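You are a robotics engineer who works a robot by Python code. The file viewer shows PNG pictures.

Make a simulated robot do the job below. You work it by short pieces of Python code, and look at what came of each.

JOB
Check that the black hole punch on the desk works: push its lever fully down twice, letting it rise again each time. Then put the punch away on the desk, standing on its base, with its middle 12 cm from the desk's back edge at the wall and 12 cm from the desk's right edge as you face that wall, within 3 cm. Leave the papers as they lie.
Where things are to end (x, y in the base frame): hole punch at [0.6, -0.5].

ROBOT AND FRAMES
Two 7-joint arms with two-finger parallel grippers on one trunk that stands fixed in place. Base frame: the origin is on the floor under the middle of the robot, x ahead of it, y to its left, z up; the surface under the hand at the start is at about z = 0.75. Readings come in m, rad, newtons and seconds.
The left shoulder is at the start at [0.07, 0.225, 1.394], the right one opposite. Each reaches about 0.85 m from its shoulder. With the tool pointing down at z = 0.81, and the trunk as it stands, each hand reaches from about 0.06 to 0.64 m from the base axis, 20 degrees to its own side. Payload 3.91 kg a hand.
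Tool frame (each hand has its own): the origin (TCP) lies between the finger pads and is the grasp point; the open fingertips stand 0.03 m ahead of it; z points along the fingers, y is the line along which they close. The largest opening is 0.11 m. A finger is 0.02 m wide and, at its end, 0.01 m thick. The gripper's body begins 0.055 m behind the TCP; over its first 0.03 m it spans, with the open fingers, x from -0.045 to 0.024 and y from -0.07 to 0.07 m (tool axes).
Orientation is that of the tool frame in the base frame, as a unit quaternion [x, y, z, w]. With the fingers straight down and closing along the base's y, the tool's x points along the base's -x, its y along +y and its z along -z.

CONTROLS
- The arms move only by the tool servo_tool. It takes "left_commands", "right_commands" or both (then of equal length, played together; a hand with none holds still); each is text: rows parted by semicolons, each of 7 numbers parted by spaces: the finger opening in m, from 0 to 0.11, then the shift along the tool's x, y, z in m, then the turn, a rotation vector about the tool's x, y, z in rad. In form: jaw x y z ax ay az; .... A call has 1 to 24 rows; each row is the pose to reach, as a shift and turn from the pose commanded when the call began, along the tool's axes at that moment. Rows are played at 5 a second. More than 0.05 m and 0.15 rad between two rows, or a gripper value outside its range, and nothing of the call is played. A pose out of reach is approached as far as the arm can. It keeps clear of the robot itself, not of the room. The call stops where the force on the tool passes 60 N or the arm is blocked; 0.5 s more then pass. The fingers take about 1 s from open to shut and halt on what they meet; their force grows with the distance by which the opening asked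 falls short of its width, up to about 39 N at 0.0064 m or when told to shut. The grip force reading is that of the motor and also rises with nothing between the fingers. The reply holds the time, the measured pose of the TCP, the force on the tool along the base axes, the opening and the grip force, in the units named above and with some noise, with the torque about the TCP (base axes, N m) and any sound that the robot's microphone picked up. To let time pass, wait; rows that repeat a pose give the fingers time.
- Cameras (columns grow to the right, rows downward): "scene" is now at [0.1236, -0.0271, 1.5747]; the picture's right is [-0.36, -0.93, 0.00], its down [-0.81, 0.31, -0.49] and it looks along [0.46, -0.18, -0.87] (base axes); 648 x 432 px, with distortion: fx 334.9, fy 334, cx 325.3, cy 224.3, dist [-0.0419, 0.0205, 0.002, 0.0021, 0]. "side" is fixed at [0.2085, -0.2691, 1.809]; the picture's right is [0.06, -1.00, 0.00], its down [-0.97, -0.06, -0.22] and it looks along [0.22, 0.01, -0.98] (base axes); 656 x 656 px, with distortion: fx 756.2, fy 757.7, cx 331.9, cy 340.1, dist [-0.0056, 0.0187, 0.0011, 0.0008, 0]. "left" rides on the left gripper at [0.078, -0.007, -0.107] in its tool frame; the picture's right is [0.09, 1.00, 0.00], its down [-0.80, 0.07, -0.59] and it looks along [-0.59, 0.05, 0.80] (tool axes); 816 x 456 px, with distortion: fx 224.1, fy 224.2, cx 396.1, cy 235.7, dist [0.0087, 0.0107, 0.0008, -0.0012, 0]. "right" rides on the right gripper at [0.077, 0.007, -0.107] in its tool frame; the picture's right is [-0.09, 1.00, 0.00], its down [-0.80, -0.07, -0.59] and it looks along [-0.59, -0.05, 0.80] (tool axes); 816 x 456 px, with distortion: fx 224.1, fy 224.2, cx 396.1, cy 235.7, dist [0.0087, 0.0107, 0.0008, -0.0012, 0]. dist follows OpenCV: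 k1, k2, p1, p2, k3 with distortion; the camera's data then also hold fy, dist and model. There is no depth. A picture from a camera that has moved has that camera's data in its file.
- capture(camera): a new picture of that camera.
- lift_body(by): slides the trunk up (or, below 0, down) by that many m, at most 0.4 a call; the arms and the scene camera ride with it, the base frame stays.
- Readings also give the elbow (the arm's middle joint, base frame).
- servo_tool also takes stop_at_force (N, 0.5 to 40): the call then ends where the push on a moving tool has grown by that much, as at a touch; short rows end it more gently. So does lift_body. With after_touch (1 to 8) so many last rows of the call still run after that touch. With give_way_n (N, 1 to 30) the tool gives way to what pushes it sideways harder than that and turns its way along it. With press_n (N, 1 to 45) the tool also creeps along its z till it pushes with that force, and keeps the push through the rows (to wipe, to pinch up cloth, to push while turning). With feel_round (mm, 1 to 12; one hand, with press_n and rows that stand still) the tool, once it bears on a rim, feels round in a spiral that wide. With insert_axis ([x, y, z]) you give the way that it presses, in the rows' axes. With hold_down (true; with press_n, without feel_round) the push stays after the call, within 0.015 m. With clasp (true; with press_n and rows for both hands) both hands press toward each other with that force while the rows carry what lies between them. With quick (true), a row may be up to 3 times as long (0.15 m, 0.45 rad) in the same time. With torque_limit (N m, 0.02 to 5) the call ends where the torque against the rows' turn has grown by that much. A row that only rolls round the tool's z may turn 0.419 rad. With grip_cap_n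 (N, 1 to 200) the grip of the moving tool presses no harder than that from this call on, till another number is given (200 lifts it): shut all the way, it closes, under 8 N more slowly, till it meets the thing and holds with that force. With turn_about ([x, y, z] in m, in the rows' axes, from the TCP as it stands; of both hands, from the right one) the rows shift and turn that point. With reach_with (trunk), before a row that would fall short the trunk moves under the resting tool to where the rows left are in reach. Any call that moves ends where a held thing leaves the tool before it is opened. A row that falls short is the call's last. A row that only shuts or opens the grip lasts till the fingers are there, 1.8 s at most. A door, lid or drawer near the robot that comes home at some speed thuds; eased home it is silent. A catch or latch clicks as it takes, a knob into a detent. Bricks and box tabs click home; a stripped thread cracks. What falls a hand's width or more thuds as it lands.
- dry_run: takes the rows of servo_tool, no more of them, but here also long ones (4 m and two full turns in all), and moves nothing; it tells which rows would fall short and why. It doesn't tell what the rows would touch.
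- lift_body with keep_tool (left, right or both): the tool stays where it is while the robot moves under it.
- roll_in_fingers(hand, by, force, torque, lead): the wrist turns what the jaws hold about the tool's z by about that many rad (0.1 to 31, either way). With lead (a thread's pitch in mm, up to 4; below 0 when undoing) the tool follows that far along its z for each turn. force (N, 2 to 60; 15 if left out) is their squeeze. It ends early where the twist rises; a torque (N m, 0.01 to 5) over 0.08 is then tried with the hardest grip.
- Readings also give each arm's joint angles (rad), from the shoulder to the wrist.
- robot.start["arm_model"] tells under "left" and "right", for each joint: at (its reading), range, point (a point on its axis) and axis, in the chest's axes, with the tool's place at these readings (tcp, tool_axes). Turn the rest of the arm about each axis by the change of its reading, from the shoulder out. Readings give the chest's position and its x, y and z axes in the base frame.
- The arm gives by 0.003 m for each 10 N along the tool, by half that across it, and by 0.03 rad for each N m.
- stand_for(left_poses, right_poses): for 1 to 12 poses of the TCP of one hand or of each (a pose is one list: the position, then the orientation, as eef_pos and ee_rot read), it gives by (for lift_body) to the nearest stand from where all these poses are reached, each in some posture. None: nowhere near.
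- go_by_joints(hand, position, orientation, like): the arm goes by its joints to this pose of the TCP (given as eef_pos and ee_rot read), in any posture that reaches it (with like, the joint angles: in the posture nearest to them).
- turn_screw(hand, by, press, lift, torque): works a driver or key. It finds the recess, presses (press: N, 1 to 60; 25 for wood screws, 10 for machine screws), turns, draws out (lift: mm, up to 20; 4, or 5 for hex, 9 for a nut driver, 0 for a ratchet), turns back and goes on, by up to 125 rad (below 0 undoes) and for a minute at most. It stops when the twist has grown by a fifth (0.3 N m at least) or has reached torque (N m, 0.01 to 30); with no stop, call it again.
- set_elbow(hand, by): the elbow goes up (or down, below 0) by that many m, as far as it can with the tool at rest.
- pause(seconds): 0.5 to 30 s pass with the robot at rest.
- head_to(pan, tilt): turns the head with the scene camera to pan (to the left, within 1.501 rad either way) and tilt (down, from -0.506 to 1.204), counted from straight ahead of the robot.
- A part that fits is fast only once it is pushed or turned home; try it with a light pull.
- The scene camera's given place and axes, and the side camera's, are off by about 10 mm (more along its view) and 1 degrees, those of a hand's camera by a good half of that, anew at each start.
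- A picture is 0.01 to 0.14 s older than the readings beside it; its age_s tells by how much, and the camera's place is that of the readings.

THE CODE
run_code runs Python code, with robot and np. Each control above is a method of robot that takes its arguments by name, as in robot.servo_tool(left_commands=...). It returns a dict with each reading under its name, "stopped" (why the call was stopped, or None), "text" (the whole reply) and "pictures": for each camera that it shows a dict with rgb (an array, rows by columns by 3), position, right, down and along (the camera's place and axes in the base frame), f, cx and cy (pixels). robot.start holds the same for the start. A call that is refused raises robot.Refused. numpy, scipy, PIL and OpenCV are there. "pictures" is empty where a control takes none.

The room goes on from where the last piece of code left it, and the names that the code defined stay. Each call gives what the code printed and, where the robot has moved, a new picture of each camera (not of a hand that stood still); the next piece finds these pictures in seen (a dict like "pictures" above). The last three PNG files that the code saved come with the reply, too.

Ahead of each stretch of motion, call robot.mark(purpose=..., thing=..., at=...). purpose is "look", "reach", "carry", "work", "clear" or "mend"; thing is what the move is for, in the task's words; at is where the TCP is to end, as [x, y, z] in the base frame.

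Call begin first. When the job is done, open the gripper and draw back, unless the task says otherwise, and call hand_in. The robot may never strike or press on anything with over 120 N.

Request:
begin()

```text
The code runs in /workdir/runs/start0.
time: 0.0
left_eef_pos: [0.441, 0.3256, 1.0402]
left_ee_rot: [0.0, 1.0, 0.0, -0.002]
left_ft_force: [0.4, -0.2, 0.6]
left_ft_torque: [-0.01, -0.01, 0.01]
left_width: 0.11
left_gripper_force: 0.0
left_joint angles: [1.15, 1.129, -1.333, 1.766, -1.459, -0.201, 2.176]
left_elbow: [0.2073, 0.4864, 1.3372]
right_eef_pos: [0.3099, -0.3971, 1.0116]
right_ee_rot: [0.0, 1.0, 0.0, -0.001]
right_ft_force: [1.3, -0.3, -0.4]
right_ft_torque: [0.03, -0.02, 0.03]
right_width: 0.1099
right_gripper_force: 0.1
right_joint angles: [-0.271, 1.735, -0.279, 2.114, -1.011, -0.134, 2.075]
right_elbow: [0.1022, -0.5213, 1.4317]
trunk travel left (down, up): [-0.889, 0.051]
chest position: [0.0042, -0.0006, 1.3928]
chest axes: [[1.0, 0.0002, -0.0031], [-0.0002, 1.0, 0.0003], [0.0031, -0.0003, 1.0]]
head pan, tilt: [-0.37, 1.052]
at 0 s; pictures: scene, right, left, side
```

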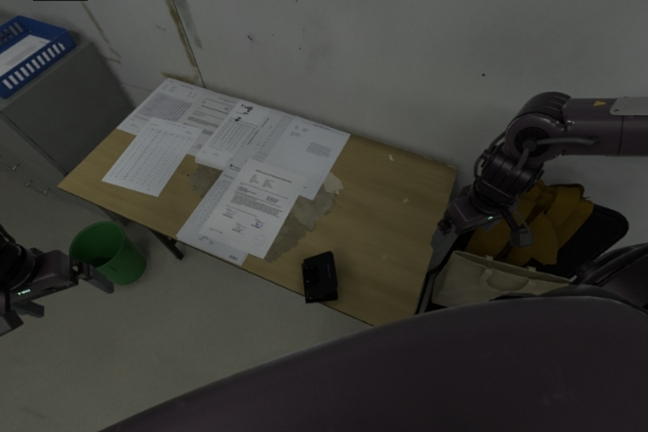

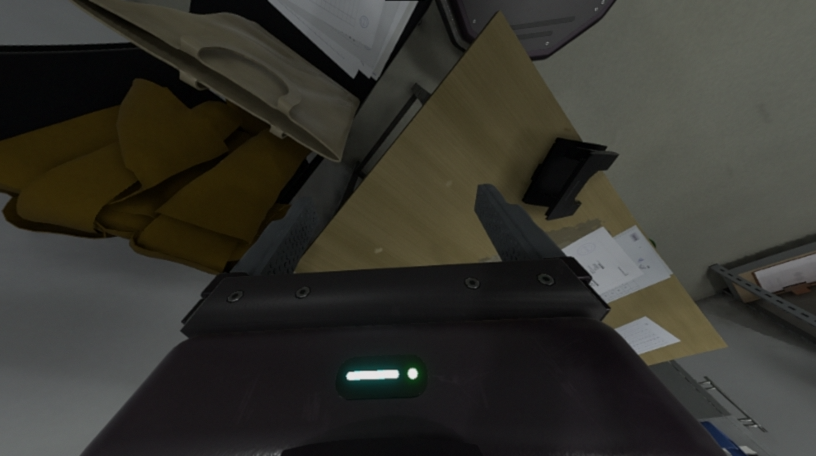

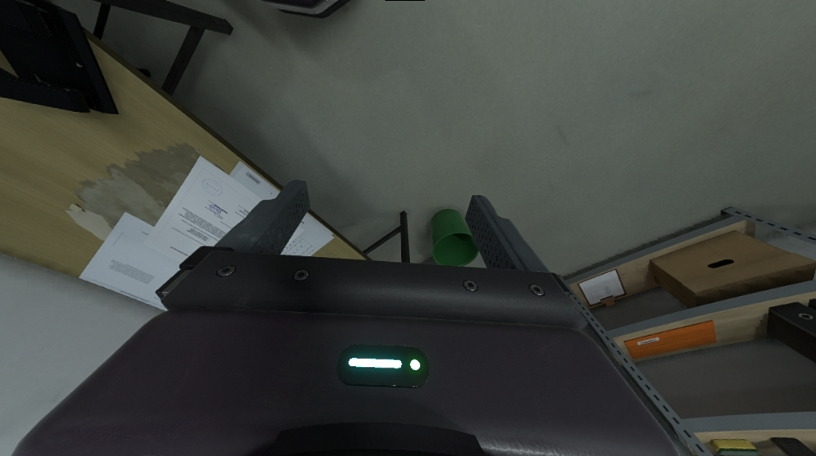

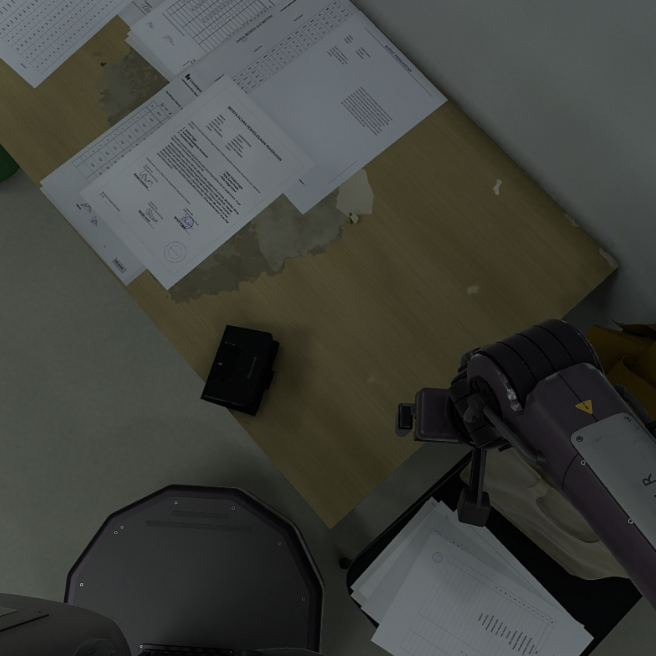

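```python
import cv2, numpy as np
from PIL import Image
from scipy.spatial.transform import Rotation as R
S=robot.start
print(S.keys())
P=S['pictures']
for k,v in P.items():
    print(k,{a:(b if a!='rgb' else b.shape) for a,b in v.items()})
def crop(p,box,sc,name,gam=0.5):
    im=p['rgb'][box[1]:box[3],box[0]:box[2]].astype(float)/255
    im=(im**gam*255).astype(np.uint8)
    im=cv2.resize(im,None,fx=sc,fy=sc,interpolation=cv2.INTER_CUBIC)
    Image.fromarray(im).save(name)
crop(P['side'],(180,305,300,435),8,'a.png')
crop(P['right'],(505,120,635,235),8,'b.png')
crop(P['scene'],(285,235,355,315),12,'c.png')
print(S['arm_model'])
```

```text
dict_keys(['stopped', 'text', 'time', 'left_eef_pos', 'left_ee_rot', 'left_ft_force', 'left_ft_torque', 'left_width', 'left_gripper_force', 'left_joint angles', 'left_elbow', 'right_eef_pos', 'right_ee_rot', 'right_ft_force', 'right_ft_torque', 'right_width', 'right_gripper_force', 'right_joint angles', 'right_elbow', 'trunk travel left (down, up)', 'chest position', 'chest axes', 'head pan, tilt', 'pictures', 'arm_model'])
scene {'position': array([ 0.1236, -0.0271,  1.5747]), 'right': array([-3.609e-01, -9.326e-01,  8.000e-04]), 'down': array([-0.8117,  0.3137, -0.4926]), 'along': array([ 0.4592, -0.1785, -0.8702]), 'f': 334.9, 'cx': 325.3, 'cy': 224.3, 'fy': 334.0, 'dist': array([-0.0419,  0.0205,  0.002 ,  0.0021,  0.    ]), 'model': 'radial', 'age_s': 0.033, 'rgb': (432, 648, 3)}
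right {'position': array([ 0.2339, -0.3895,  1.12  ]), 'right': array([8.810e-02, 9.961e-01, 2.000e-04]), 'down': array([ 0.8015, -0.071 ,  0.5938]), 'along': array([ 0.5915, -0.0521, -0.8046]), 'f': 224.1, 'cx': 396.1, 'cy': 235.7, 'fy': 224.2, 'dist': array([ 0.0087,  0.0107,  0.0008, -0.0012,  0.    ]), 'model': 'radial', 'age_s': 0.027, 'rgb': (456, 816, 3)}
left {'position': array([0.3641, 0.3184, 1.1467]), 'right': array([-8.97e-02,  9.96e-01,  8.00e-04]), 'down': array([0.8023, 0.0718, 0.5925]), 'along': array([ 0.5901,  0.0538, -0.8055]), 'f': 224.1, 'cx': 396.1, 'cy': 235.7, 'fy': 224.2, 'dist': array([ 0.0087,  0.0107,  0.0008, -0.0012,  0.    ]), 'model': 'radial', 'age_s': 0.032, 'rgb': (456, 816, 3)}
side {'position': array([ 0.2085, -0.2691,  1.809 ]), 'right': array([ 0.0572, -0.9984,  0.    ]), 'down': array([-0.9737, -0.0558, -0.2208]), 'along': array([ 0.2204,  0.0126, -0.9753]), 'f': 756.2, 'cx': 331.9, 'cy': 340.1, 'fy': 757.7, 'dist': array([-0.0056,  0.0187,  0.0011,  0.0008,  0.    ]), 'model': 'radial', 'age_s': 0.033, 'rgb': (656, 656, 3)}
{'left': {'at': [1.15052, 1.1294, -1.33396, 1.76697, -1.4591, -0.20141, 2.17573], 'range': [[-1.15192, 2.96706], [-0.40143, 2.56563], [-2.56563, 2.56563], [0.03491, 2.51327], [-1.46608, 1.46608], [-2.00713, 2.00713], [-3.00197, 3.00197]], 'point': [[0.0657, 0.1554, 0.0003], [0.0657, 0.2254, 0.0003], [0.1009, 0.3068, -0.0153], [0.2009, 0.4884, -0.0545], [0.4415, 0.3382, -0.0884], [0.4334, 0.3258, -0.1619], [0.4336, 0.3258, -0.2169]], 'axis': [[0.0, -1.0, 0.0003], [0.4051, 0.0003, 0.9143], [-0.3906, -0.9041, 0.1734], [-0.1999, -0.1006, -0.9747], [-0.5582, -0.8058, 0.1976], [-0.8225, 0.5687, -0.0044], [-0.0051, 0.0004, 1.0]], 'slides': [False, False, False, False, False, False, False], 'tcp': [0.4343, 0.3257, -0.3519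], 'tool_axes': [[-1.0, 0.0, -0.0051], [0.0, 1.0, -0.0004], [0.0051, -0.0004, -1.0]]}, 'right': {'at': [-0.27105, 1.73538, -0.27908, 2.11394, -1.00985, -0.13474, 2.07467], 'range': [[-1.15192, 2.96706], [-0.40143, 2.56563], [-2.56563, 2.56563], [0.03491, 2.51327], [-1.46608, 1.46608], [-2.00713, 2.00713], [-3.00197, 3.00197]], 'point': [[0.0657, -0.1546, 0.0004], [0.0657, -0.2246, 0.0005], [0.0696, -0.3133, 0.0147], [0.0958, -0.5214, 0.0376], [0.3076, -0.4045, -0.1144], [0.3031, -0.3957, -0.1887], [0.3034, -0.3957, -0.2437]], 'axis': [[0.0, -1.0, 0.0003], [-0.9643, 0.0001, 0.2647], [0.0434, -0.9864, 0.1582], [0.5167, 0.1577, 0.8415], [0.4791, -0.8679, -0.1315], [0.8757, 0.4828, 0.004], [0.0049, -0.0005, -1.0]], 'slides': [False, False, False, False, False, False, False], 'tcp': [0.3041, -0.3958, -0.3787], 'tool_axes': [[-1.0, 0.0, -0.0049], [0.0, 1.0, -0.0005], [0.0049, -0.0005, -1.0]]}}
at 0 s; pictures: a.png, b.png, c.png
```

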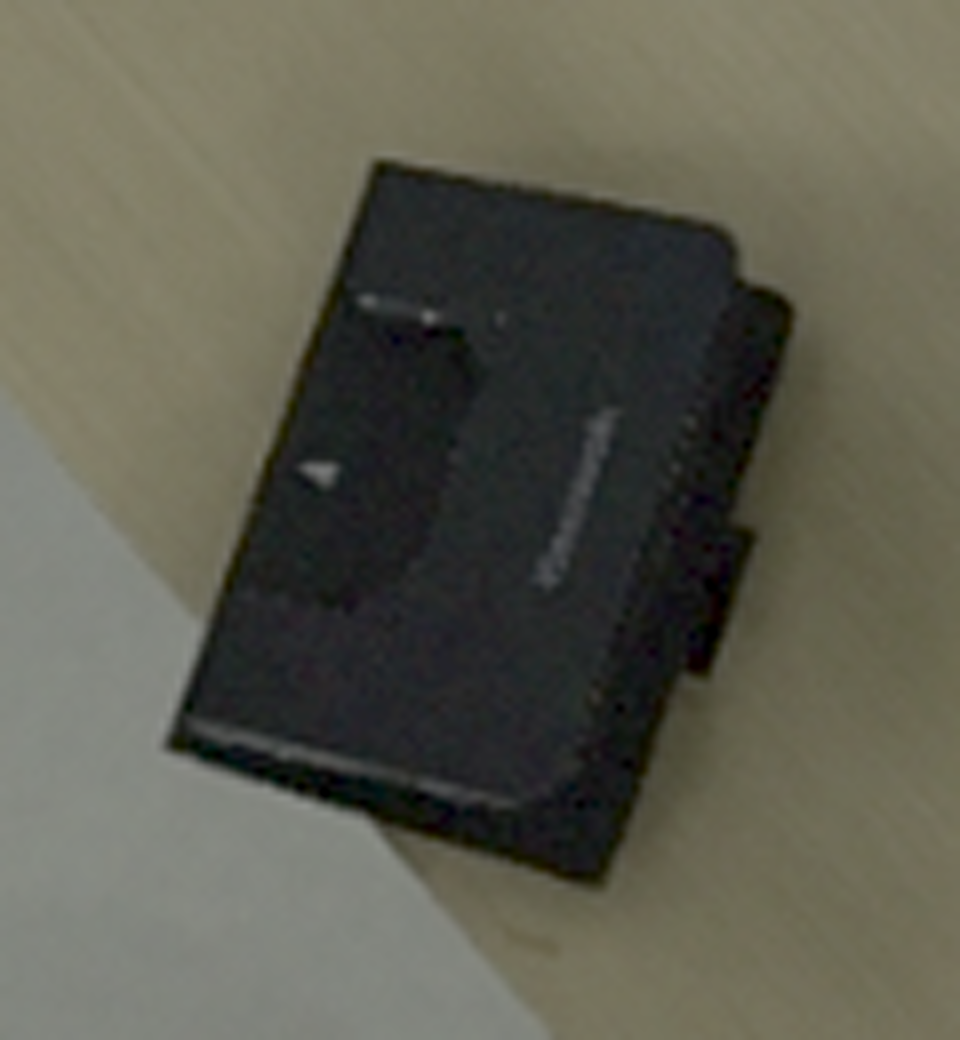

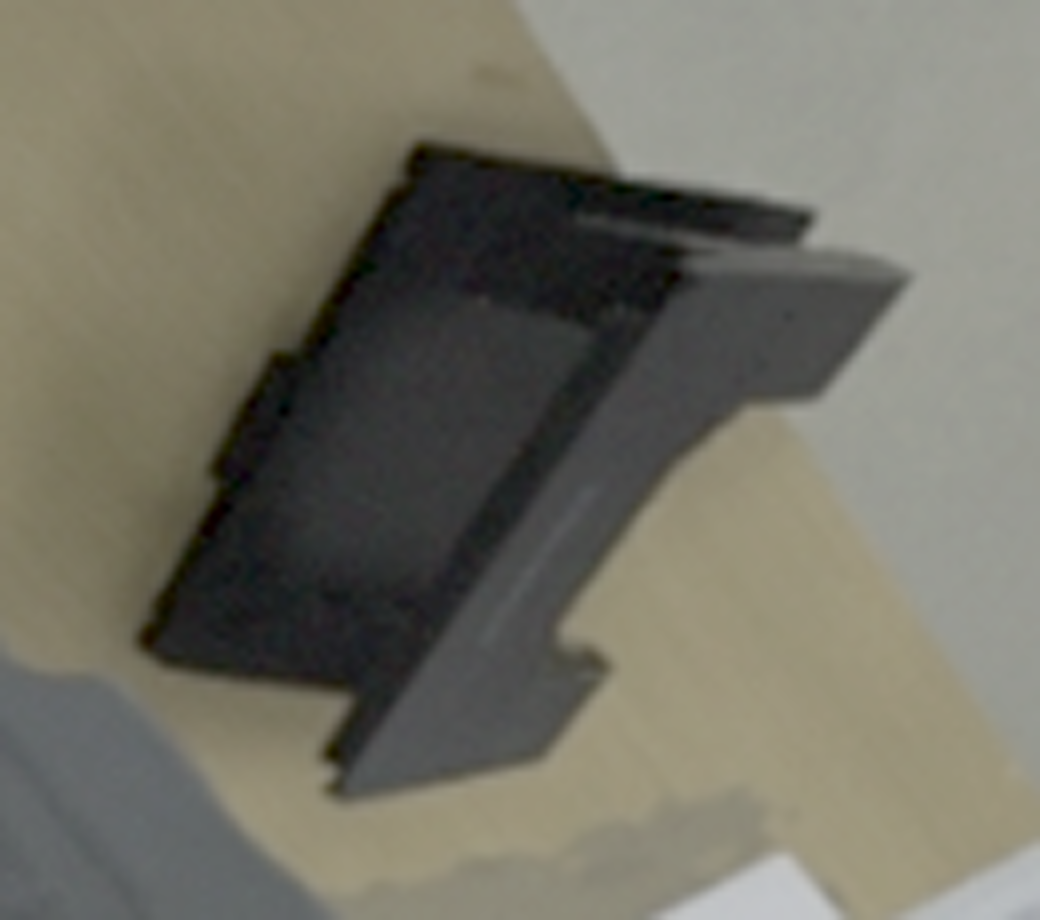

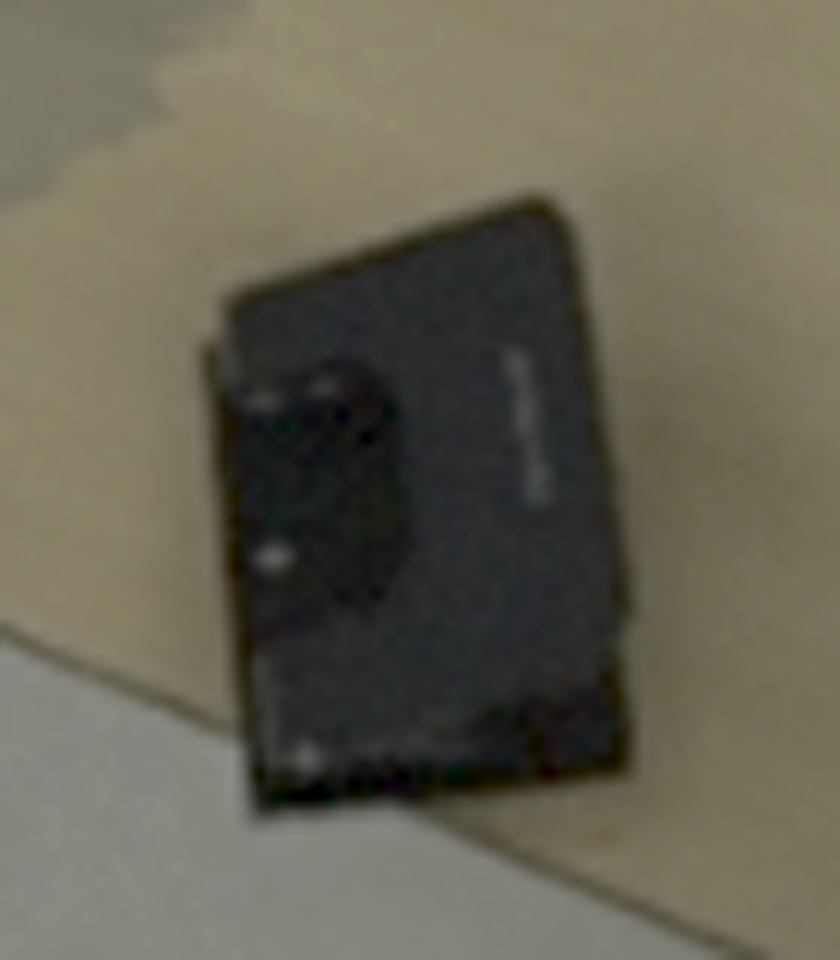

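```python
def cap(cam,n=1):
    ps=[robot.capture(camera=cam)['pictures'][cam] for i in range(n)]
    p=dict(ps[-1]); p['rgb']=np.mean([q['rgb'].astype(float) for q in ps],axis=0)
    return p
A={c:cap(c,8) for c in ['side','scene','left','right']}
def crop(p,box,sc,name,gam=0.5,mx=255):
    im=np.clip(p['rgb'][box[1]:box[3],box[0]:box[2]].astype(float)/mx,0,1)
    im=(im**gam*255).astype(np.uint8)
    im=cv2.resize(im,None,fx=sc,fy=sc,interpolation=cv2.INTER_CUBIC)
    Image.fromarray(im).save(name)
    return im
crop(A['side'],(180,305,300,435),8,'a.png',0.6,90)
crop(A['right'],(505,120,635,235),8,'b.png',0.6,90)
crop(A['left'],(0,0,140,130),7,'c.png',0.6,90)
def ray(p,u,v):
    K=np.array([[p['f'],0,p['cx']],[0,p['fy'],p['cy']],[0,0,1]])
    x,y=cv2.undistortPoints(np.array([[[u,v]]],float),K,np.array(p['dist']))[0,0]
    d=p['right']*x+p['down']*y+p['along']
    return np.array(p['position']),d/np.linalg.norm(d)
def onz(p,u,v,z):
    o,d=ray(p,u,v); return o+d*(z-o[2])/d[2]
def proj(p,X):
    X=np.atleast_2d(X)-p['position']
    c=np.stack([X@p['right'],X@p['down'],X@p['along']],1)
    K=np.array([[p['f'],0,p['cx']],[0,p['fy'],p['cy']],[0,0,1]])
    return cv2.projectPoints(c,np.zeros(3),np.zeros(3),K,np.array(p['dist']))[0][:,0]
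def tri(obs):
    M=np.zeros((3,3));b=np.zeros(3)
    rs=[ray(*o) for o in obs]
    for o,d in rs:
        Q=np.eye(3)-np.outer(d,d);M+=Q;b+=Q@o
    X=np.linalg.solve(M,b)
    return X,[float(np.linalg.norm(np.cross(X-o,d))) for o,d in rs]
np.set_printoptions(precision=4,suppress=True)
print('front right corner',tri([(A['side'],332,528),(A['right'],500,11)]))
print('back right',tri([(A['side'],619,265),(A['scene'],457,167)]))
print('spot',tri([(A['side'],497,186),(A['scene'],391,157)]))
print('spot2',tri([(A['side'],473,290),(A['scene'],406,201),(A['right'],379,251)]))
print('spot3',tri([(A['side'],371,380),(A['scene'],385,257),(A['right'],449,184)]))
print('paper corner',tri([(A['side'],167,290),(A['scene'],263,258),(A['right'],602,227),(A['left'],200,155)]))
```

```text
front right corner (array([ 0.1907, -0.2695,  0.7638]), [0.00353366694487379, 0.003533666944873787])
back right (array([ 0.5957, -0.6661,  0.7468]), [0.01084748898349369, 0.010847488983493728])
spot (array([ 0.7059, -0.4853,  0.7515]), [0.00833071756597228, 0.008330717565972045])
spot2 (array([ 0.5415, -0.4525,  0.7497]), [0.008103828526985052, 0.007741343538307787, 0.002082532004855467])
spot3 (array([ 0.3995, -0.3112,  0.7534]), [0.007354900251376421, 0.0069489696873183205, 0.0010419649160953574])
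paper corner (array([ 0.5161, -0.0067,  0.7495]), [0.00772852776702379, 0.0067989701807369815, 0.003834416465854791, 0.0024091787893279503])
at 0 s; pictures: a.png, b.png, c.png
```

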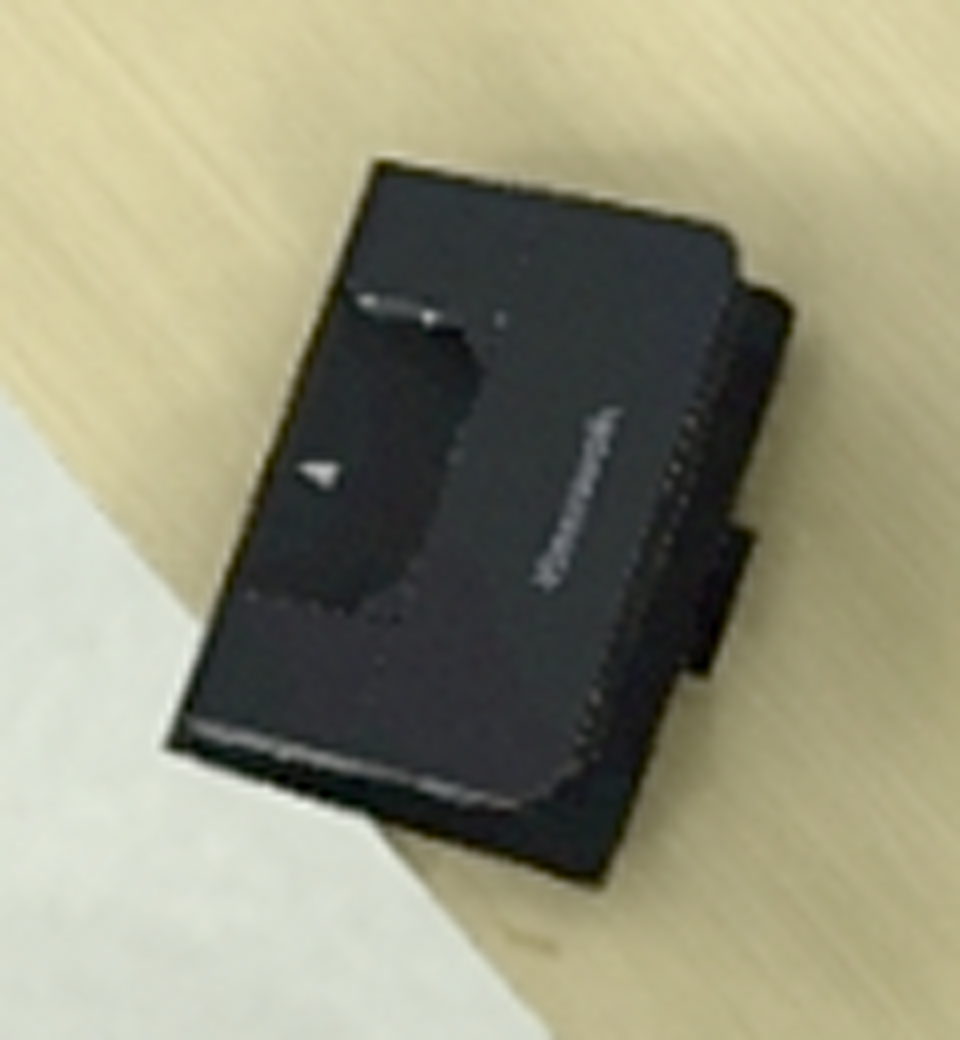

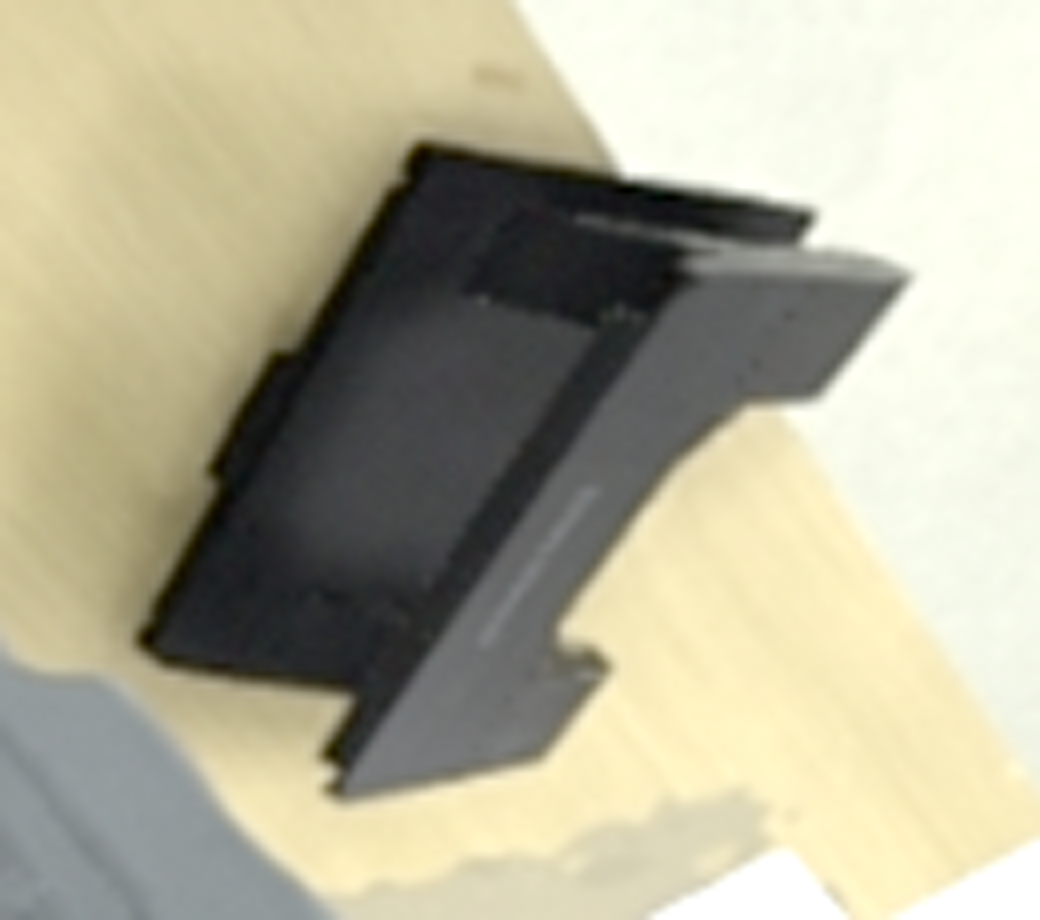

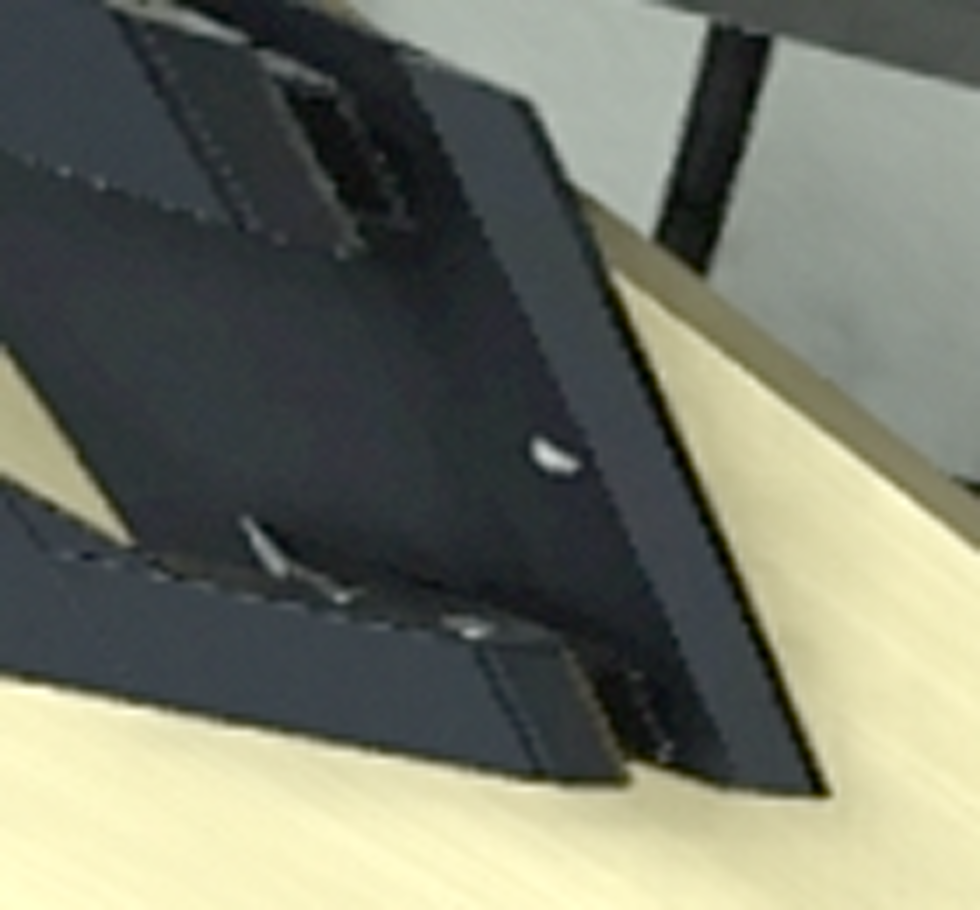

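```python
def rect(p,z=0.75,x0=0.1,x1=1.1,y0=-0.75,y1=0.45,res=0.001):
    xs=np.arange(x1,x0,-res); ys=np.arange(y1,y0,-res)
    X,Y=np.meshgrid(xs,ys,indexing='ij')
    W=np.stack([X.ravel(),Y.ravel(),np.full(X.size,z)],1)-p['position']
    a,b,c=W@p['right'],W@p['down'],W@p['along']
    x=a/c;y=b/c;k1,k2,p1,p2,k3=p['dist'];r2=x*x+y*y
    f=1+k1*r2+k2*r2*r2
    u=p['f']*(x*f+2*p1*x*y+p2*(r2+2*x*x))+p['cx']; v=p['fy']*(y*f+p1*(r2+2*y*y)+2*p2*x*y)+p['cy']
    u[c<0.01]=-1
    return cv2.remap(p['rgb'].astype(np.float32),u.reshape(X.shape).astype(np.float32),v.reshape(X.shape).astype(np.float32),cv2.INTER_CUBIC)
def sv(im,name,g=0.7,mx=200):
    Image.fromarray((np.clip(im/mx,0,1)**g*255).astype(np.uint8)).save(name)
RR={c:rect(A[c]) for c in A}
sv(RR['side'],'a.png');sv(RR['right'],'b.png');sv(np.hstack([RR['scene'],RR['left']]),'c.png')
```

```text
at 0 s; pictures: a.png, b.png
```

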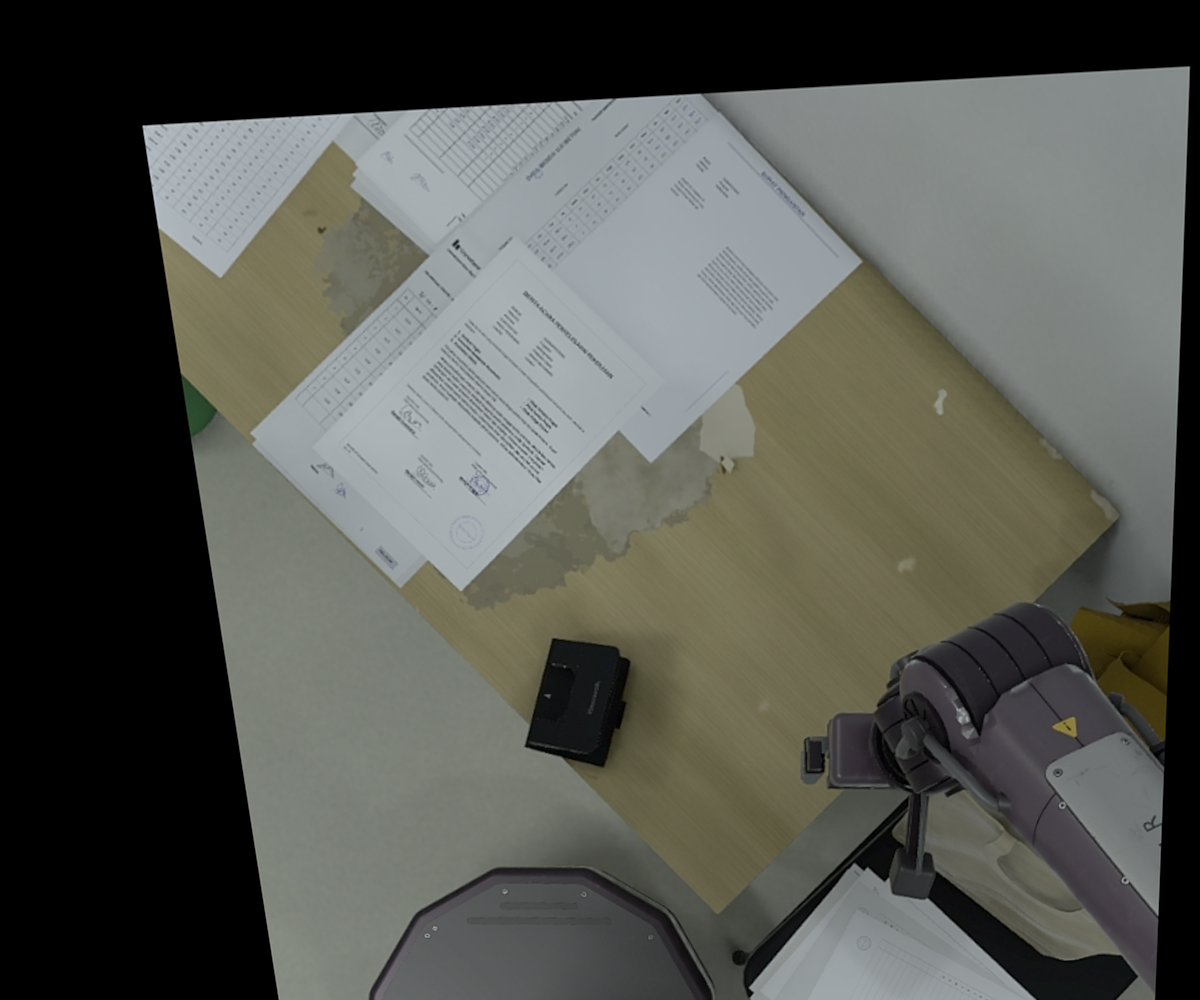

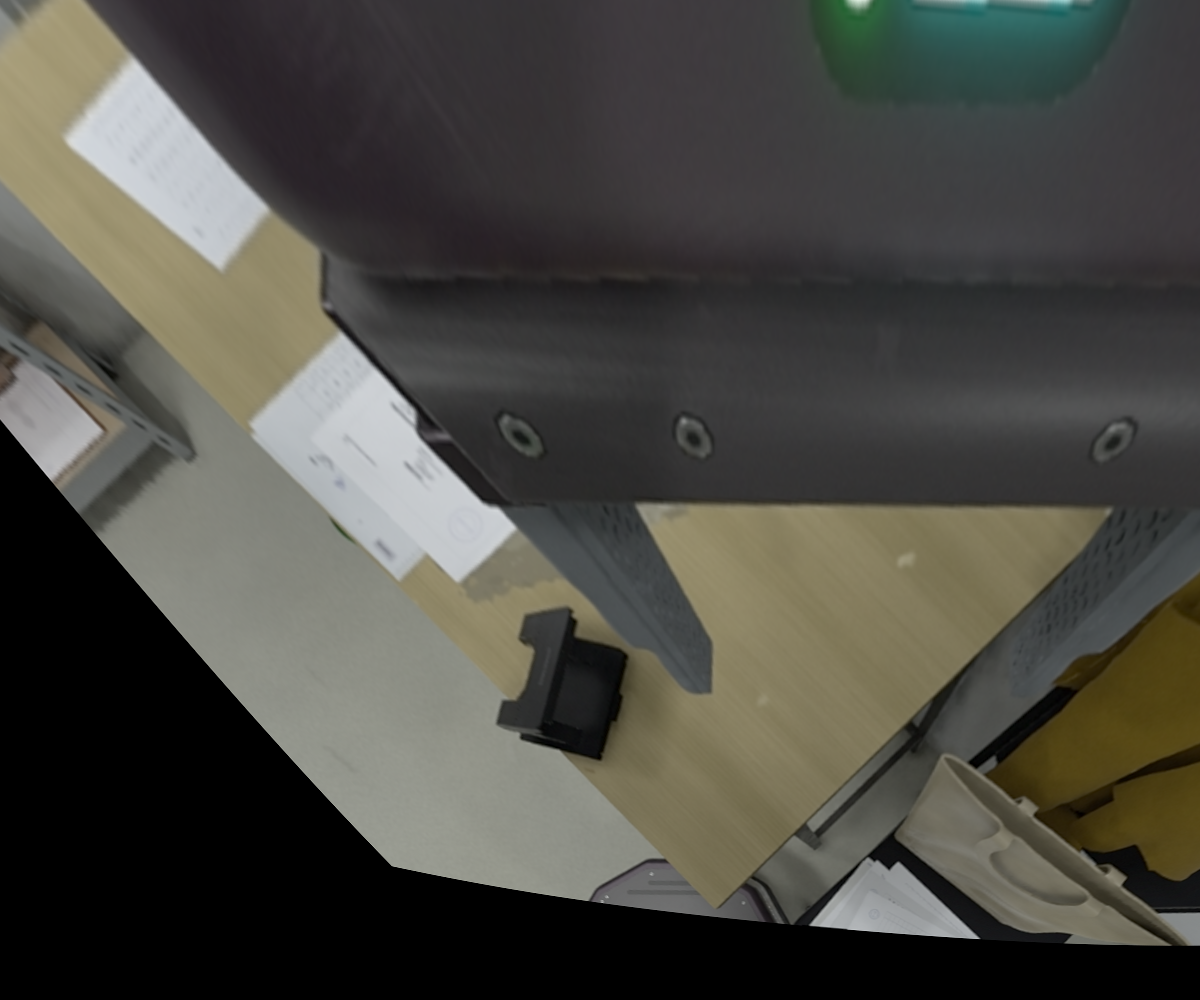

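```python
sv(RR['scene'],'a.png');sv(RR['left'],'b.png')
```

```text
at 0 s; pictures: a.png, b.png
```

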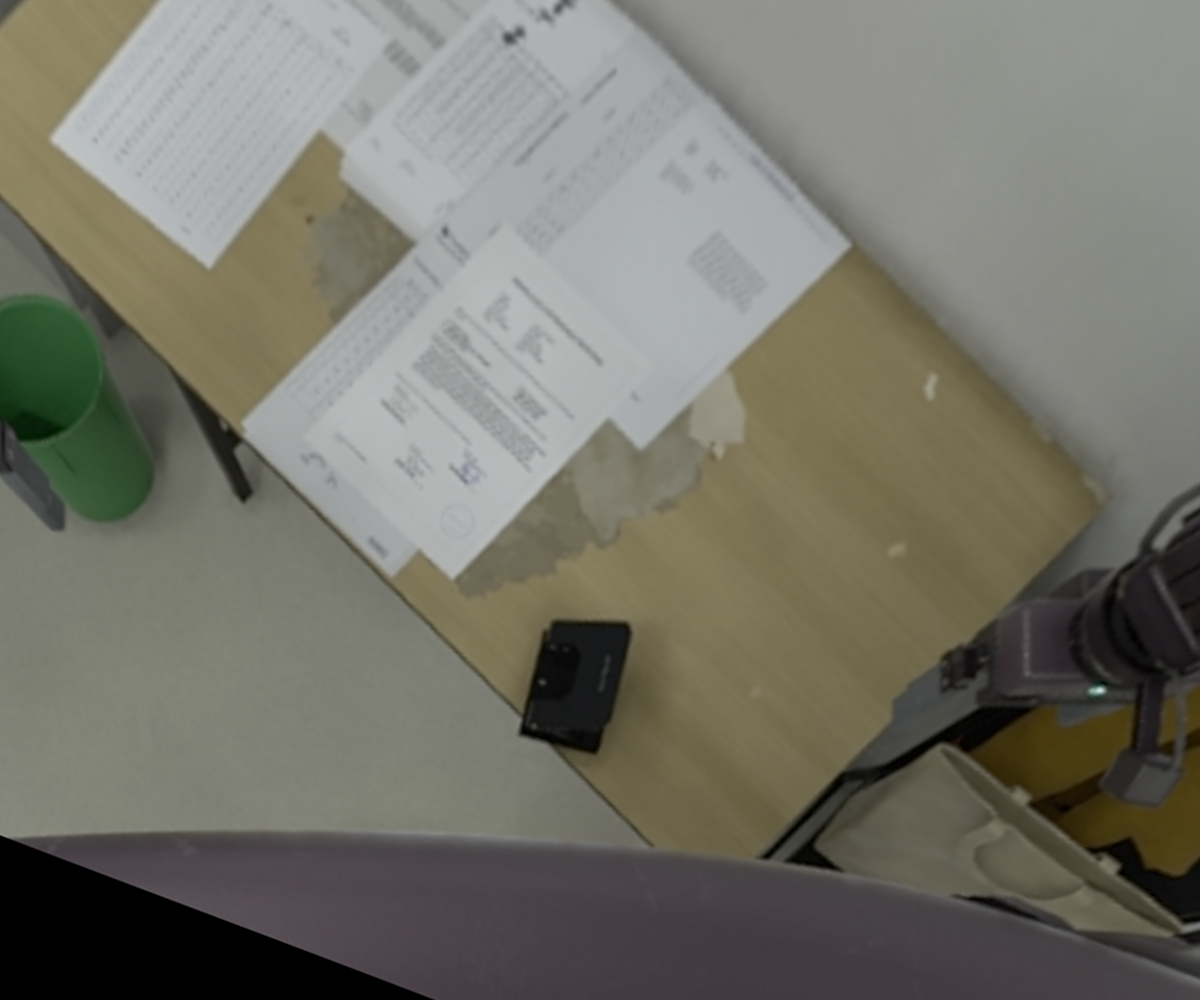

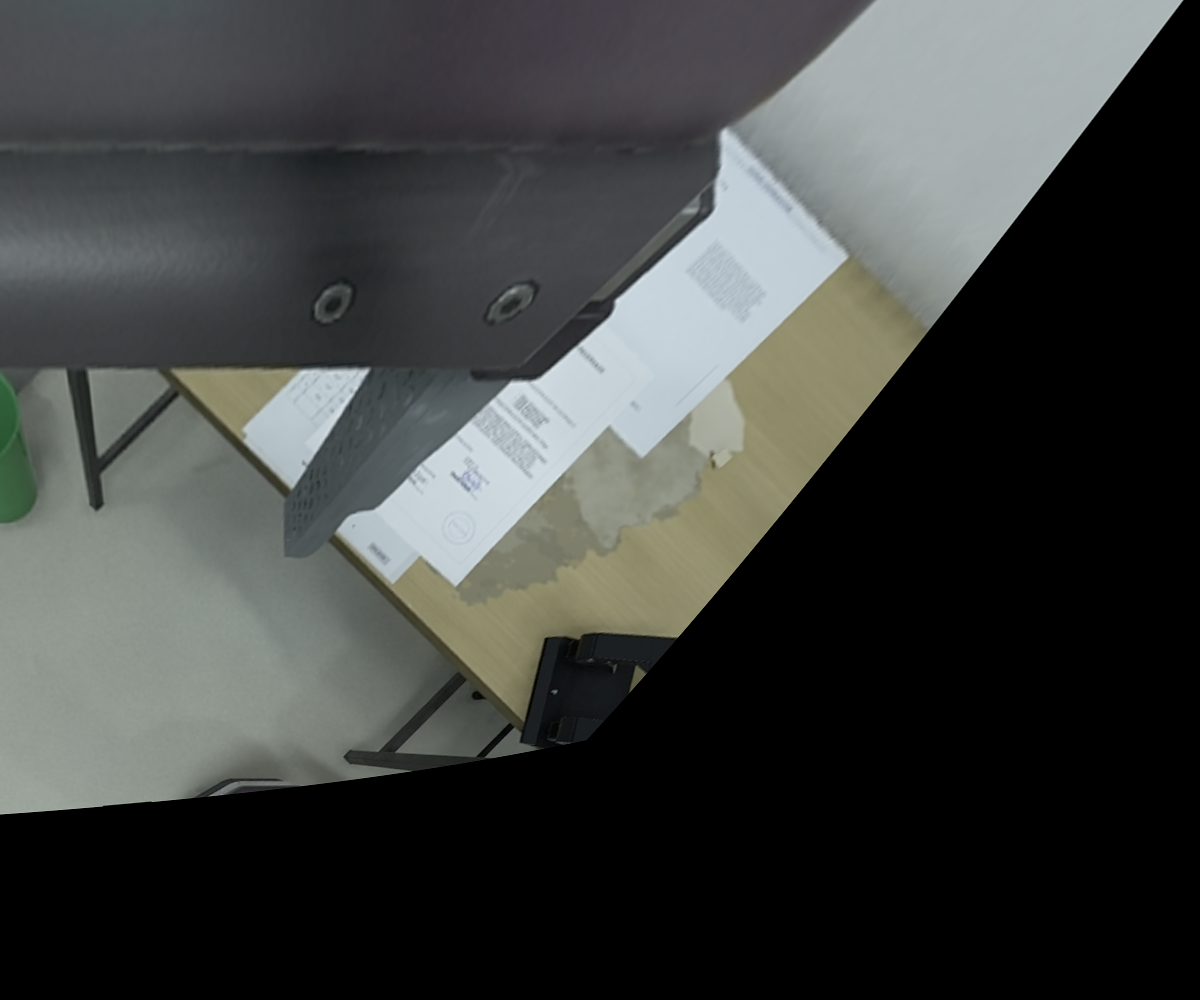

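```python
from scipy.optimize import least_squares
feat={ # rectified px in side
 'p1':((461,590),['scene','right','left']),'p2':((401,587),['scene','right','left']),
 'p3':((252,436),['scene','right','left']),'p4':((220,277),['scene','right']),
 'p5':((652,462),['scene','left']),'p6':((861,262),['scene','left']),
 's1':((940,402),['scene']),'s2':((906,565),['scene','right']),'s3':((764,706),['scene','right']),
 'c':((719,912),['right']),'st':((466,532),['scene','right','left']),'ch':((727,464),['scene','left']),
 'tx':((738,287),['scene','left']),'sg':((478,484),['scene','left']),'k':((321,230),['scene']),'lb':((386,557),['scene','right','left']),
 'e':((615,552),['scene','left']),'m':((592,777),['right']),'lg':((458,246),['scene'])}
def g(im): return cv2.GaussianBlur(im.mean(2).astype(np.float32),(0,0),1.2)
G={c:g(RR[c]) for c in RR}
def r2w(u,v): return np.array([1.1-v*0.001,0.45-u*0.001,0.75])
obs=[]
for k,((u,v),cs) in feat.items():
    h=18 if k not in('tx',) else 45
    if k=='m':h=9
    T=G['side'][v-h:v+h+1,u-h:u+h+1]
    obs.append((k,'side',proj(A['side'],r2w(u,v))[0]))
    for c in cs:
        s=24 if k!='m' else 9
        W=G[c][v-h-s:v+h+s+1,u-h-s:u+h+s+1]
        m=cv2.matchTemplate(W,T,cv2.TM_CCOEFF_NORMED)
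        m2=cv2.resize(m,None,fx=5,fy=5,interpolation=cv2.INTER_CUBIC)
        _,mx,_,l=cv2.minMaxLoc(m2)
        du,dv=(l[0]-2)/5-s,(l[1]-2)/5-s
        print(k,c,round(mx,2),round(du,1),round(dv,1))
        if mx>0.8: obs.append((k,c,proj(A[c],r2w(u+du,v+dv))[0]))
```

```text
p1 scene 0.99 -8.4 -11.2
p1 right 0.99 -2.6 -7.6
p1 left 1.0 -5.8 -4.6
p2 scene 0.89 -9.4 -8.8
p2 right 0.99 -1.4 -6.8
p2 left 0.71 3.6 -16.4
p3 scene 0.86 -10.4 -9.4
p3 right 0.99 -1.4 -8.8
p3 left 0.9 -9.2 -3.4
p4 scene 0.99 -11.4 -9.4
p4 right 0.98 0.4 -7.6
p5 scene 0.99 -10.2 -12.8
p5 left 1.0 -9.2 -4.8
p6 scene 0.96 -10.4 -16.8
p6 left 0.95 -12.6 -5.6
s1 scene 0.97 -9.6 -15.6
s2 scene 0.99 -9.2 -14.8
s2 right 1.0 -0.2 -5.2
s3 scene 0.98 -8.6 -13.6
s3 right 1.0 -1.4 -5.6
c right 0.74 24.4 9.6
st scene 0.72 -9.4 -11.2
st right 0.82 -1.2 -7.4
st left 0.85 -7.6 -4.4
ch scene 0.94 -9.6 -13.4
ch left 0.84 -9.2 -4.6
tx scene 0.91 -11.2 -15.4
tx left 0.88 -10.6 -3.6
sg scene 0.92 -9.6 -11.4
sg left 0.97 -8.4 -4.6
k scene 0.95 -11.6 -10.6
lb scene 0.94 -9.6 -10.2
lb right 0.99 -1.6 -7.4
lb left 0.89 -8.4 -3.6
e scene 0.98 -9.6 -12.6
e left 0.99 -8.8 -5.2
m right 1.0 -1.8 -6.6
lg scene 0.9 -11.4 -13.4
at 0 s; pictures: none, as the robot has not moved
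```

```python
obs=[o for o in obs if not(o[0] in('p2','p3') and o[1] in('scene',))]
obs.append(('c','right',proj(A['right'],r2w(718,907))[0]))
cams=['side','scene','right','left']
names=list(feat)
def corr(p,d):
    q=dict(p);Rm=R.from_rotvec(d[3:]).as_matrix()
    B=np.stack([p['right'],p['down'],p['along']],1)
    B2=B@Rm
    q['right'],q['down'],q['along']=B2.T
    q['position']=p['position']+B@d[:3]
    return q
sig={'side':[.006,.006,.01,.01,.01,.01],'scene':[.006,.006,.01,.01,.01,.01],'right':[.003,.003,.005,.006,.006,.006],'left':[.003,.003,.005,.006,.006,.006]}
def res(x):
    C={c:corr(A[c],x[6*i:6*i+6]) for i,c in enumerate(cams)}
    z=x[24];pts=x[25:].reshape(-1,2)
    r=[]
    for k,c,uv in obs:
        r+=list((proj(C[c],np.r_[pts[names.index(k)],z+(0.001 if k in('p1','p2','p3','p4','p5','p6','st','tx','sg','lb','lg') else 0)])[0]-uv)/0.3)
    for i,c in enumerate(cams): r+=list(x[6*i:6*i+6]/sig[c])
    r.append((z-0.75)/0.004)
    return np.array(r)
x0=np.r_[np.zeros(24),0.75,np.concatenate([r2w(*feat[k][0])[:2] for k in names])]
so=least_squares(res,x0,x_scale=0.01,loss='soft_l1')
print(so.cost,so.x[:24].reshape(4,6),so.x[24])
D={c:so.x[6*i:6*i+6] for i,c in enumerate(cams)}
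C={c:corr(A[c],D[c]) for c in cams}
zd=so.x[24]
s_=lambda u,v:(C['side'],180+(u+.5)/8-.5,305+(v+.5)/8-.5)
r_=lambda u,v:(C['right'],505+(u+.5)/8-.5,120+(v+.5)/8-.5)
l_=lambda u,v:(C['left'],(u+.5)/7-.5,(v+.5)/7-.5)
c_=lambda u,v:(C['scene'],285+(u+.5)/12-.5,235+(v+.5)/12-.5)
pts={
'base hinge near':[s_(165,746),r_(818,213),l_(410,58),c_(252,820)],
'base front near':[s_(604,888),r_(415,145),c_(632,770)],
'base front far':[s_(797,298),r_(140,650)],
'base hinge far top':[s_(375,158),l_(732,785),c_(203,342)],
'arrow':[s_(320,470),l_(553,457),c_(272,555)],
'text near':[s_(545,585),r_(598,485),c_(540,500)],
'text far':[s_(608,410),r_(483,645),c_(515,350)],
'lever hinge near':[s_(188,718),r_(912,272),l_(115,12)],
'lever hinge far':[s_(380,162),r_(545,757),l_(550,780),c_(228,298)],
'lever tip far':[s_(742,232),r_(335,800),c_(560,190)],
'lever tip near':[s_(560,812),r_(690,268)],
'tab far':[s_(755,532),r_(212,470)],
'tab near':[s_(710,678),r_(277,355)],
}
T={}
for k,o in pts.items():
    T[k],e=tri(o);print(k,T[k],np.array(e))
print('base bottoms',onz(*l_(830,796),zd),onz(*l_(530,100),zd))
for n,(u,v) in {'fr':(332,528),'br':(619,265),'bk':(447,99),'fe':(124,288)}.items(): print(n,onz(C['side'],u,v,zd))
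```

```text
12.970212807258214 [[-0.0015 -0.0035 -0.003   0.0024 -0.002  -0.0015]
 [ 0.0056 -0.0014 -0.0066 -0.0053  0.0012  0.0059]
 [ 0.0012 -0.0006  0.0001 -0.0022  0.0043 -0.0034]
 [-0.0006 -0.0002  0.0006 -0.0061 -0.0036  0.0021]] 0.7493536695703797
base hinge near [ 0.3575 -0.0725  0.7591] [0.0011 0.0017 0.0015 0.0016]
base front near [ 0.3391 -0.1497  0.7524] [0.0006 0.0001 0.0005]
base front far [ 0.4452 -0.1755  0.7537] [0.001 0.001]
base hinge far top [ 0.4618 -0.0987  0.7635] [0.0033 0.0014 0.0026]
arrow [ 0.4088 -0.0945  0.7604] [0.0002 0.0001 0.0003]
text near [ 0.3796 -0.1437  0.8208] [0.0004 0.0001 0.0005]
text far [ 0.4106 -0.1513  0.8202] [0.0004 0.0002 0.0005]
lever hinge near [ 0.3596 -0.0798  0.7881] [0.0009 0.0007 0.0008]
lever hinge far [ 0.4579 -0.1038  0.788 ] [0.0009 0.0005 0.0001 0.0008]
lever tip far [ 0.4396 -0.172   0.8255] [0.0013 0.0006 0.0009]
lever tip near [ 0.3409 -0.1499  0.8277] [0.0006 0.0006]
tab far [ 0.4022 -0.1714  0.7545] [0.0009 0.0009]
tab near [ 0.3762 -0.1662  0.7569] [0.0002 0.0002]
base bottoms [ 0.4639 -0.0972  0.7494] [ 0.3593 -0.0707  0.7494]
fr [ 0.192  -0.267   0.7494]
br [ 0.5923 -0.6674  0.7494]
bk [ 0.8484 -0.4075  0.7494]
fe [0.5144 0.0579 0.7494]
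at 0 s; pictures: none, as the robot has not moved
```

```python
cen=np.array([0.4016,-0.1235,zd]);yaw=np.radians(-13.8)
U=np.array([np.cos(yaw),np.sin(yaw),0]);V=np.array([np.sin(yaw),-np.cos(yaw),0]);Z=np.array([0,0,1.])
for k in T: print(k,np.array([(T[k]-cen)@a for a in(U,V,Z)]))
R0=R.from_quat([0,1,0,0])
def ori(y): return R.from_euler('z',y)*R0
def pose(p,y): return list(map(float,p))+list(map(float,ori(y).as_quat()))
goal=np.array([0.596,-0.499,zd])
for yy in (-13.8,-25,-40):
    r=robot.stand_for(right_poses=[pose(cen+V*.02+Z*.13,yaw),pose(cen+Z*.032,yaw),pose(goal+Z*.032,np.radians(yy)),pose(goal+Z*.14,np.radians(yy))])
    print(yy,{k:v for k,v in r.items() if k!='pictures'})
crop(A['right'],(200,160,620,340),3,'a.png',0.6,160)
crop(A['scene'],(0,220,130,340),7,'b.png',0.6,160)
crop(A['scene'],(410,130,560,290),6,'c.png',0.6,160)
```

```text
base hinge near [-0.055  -0.039   0.0098]
base front near [-0.0545  0.0404  0.0031]
base front far [0.0548 0.0401 0.0043]
base hinge far top [ 0.0526 -0.0384  0.0141]
arrow [ 0.     -0.0298  0.011 ]
text near [-0.0166  0.0248  0.0714]
text far [0.0154 0.0249 0.0708]
lever hinge near [-0.0512 -0.0325  0.0387]
lever hinge far [ 0.0499 -0.0326  0.0387]
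lever tip far [0.0485 0.038  0.0762]
lever tip near [-0.0526  0.0401  0.0783]
tab far [0.0121 0.0464 0.0051]
tab near [-0.0144  0.0475  0.0076]
-13.8 {'stopped': None, 'text': 'by: None', 'by': None}
-25 {'stopped': None, 'text': 'by: None', 'by': None}
-40 {'stopped': None, 'text': 'by: None', 'by': None}
at 0 s; pictures: scene, side, a.png, b.png, c.png
```

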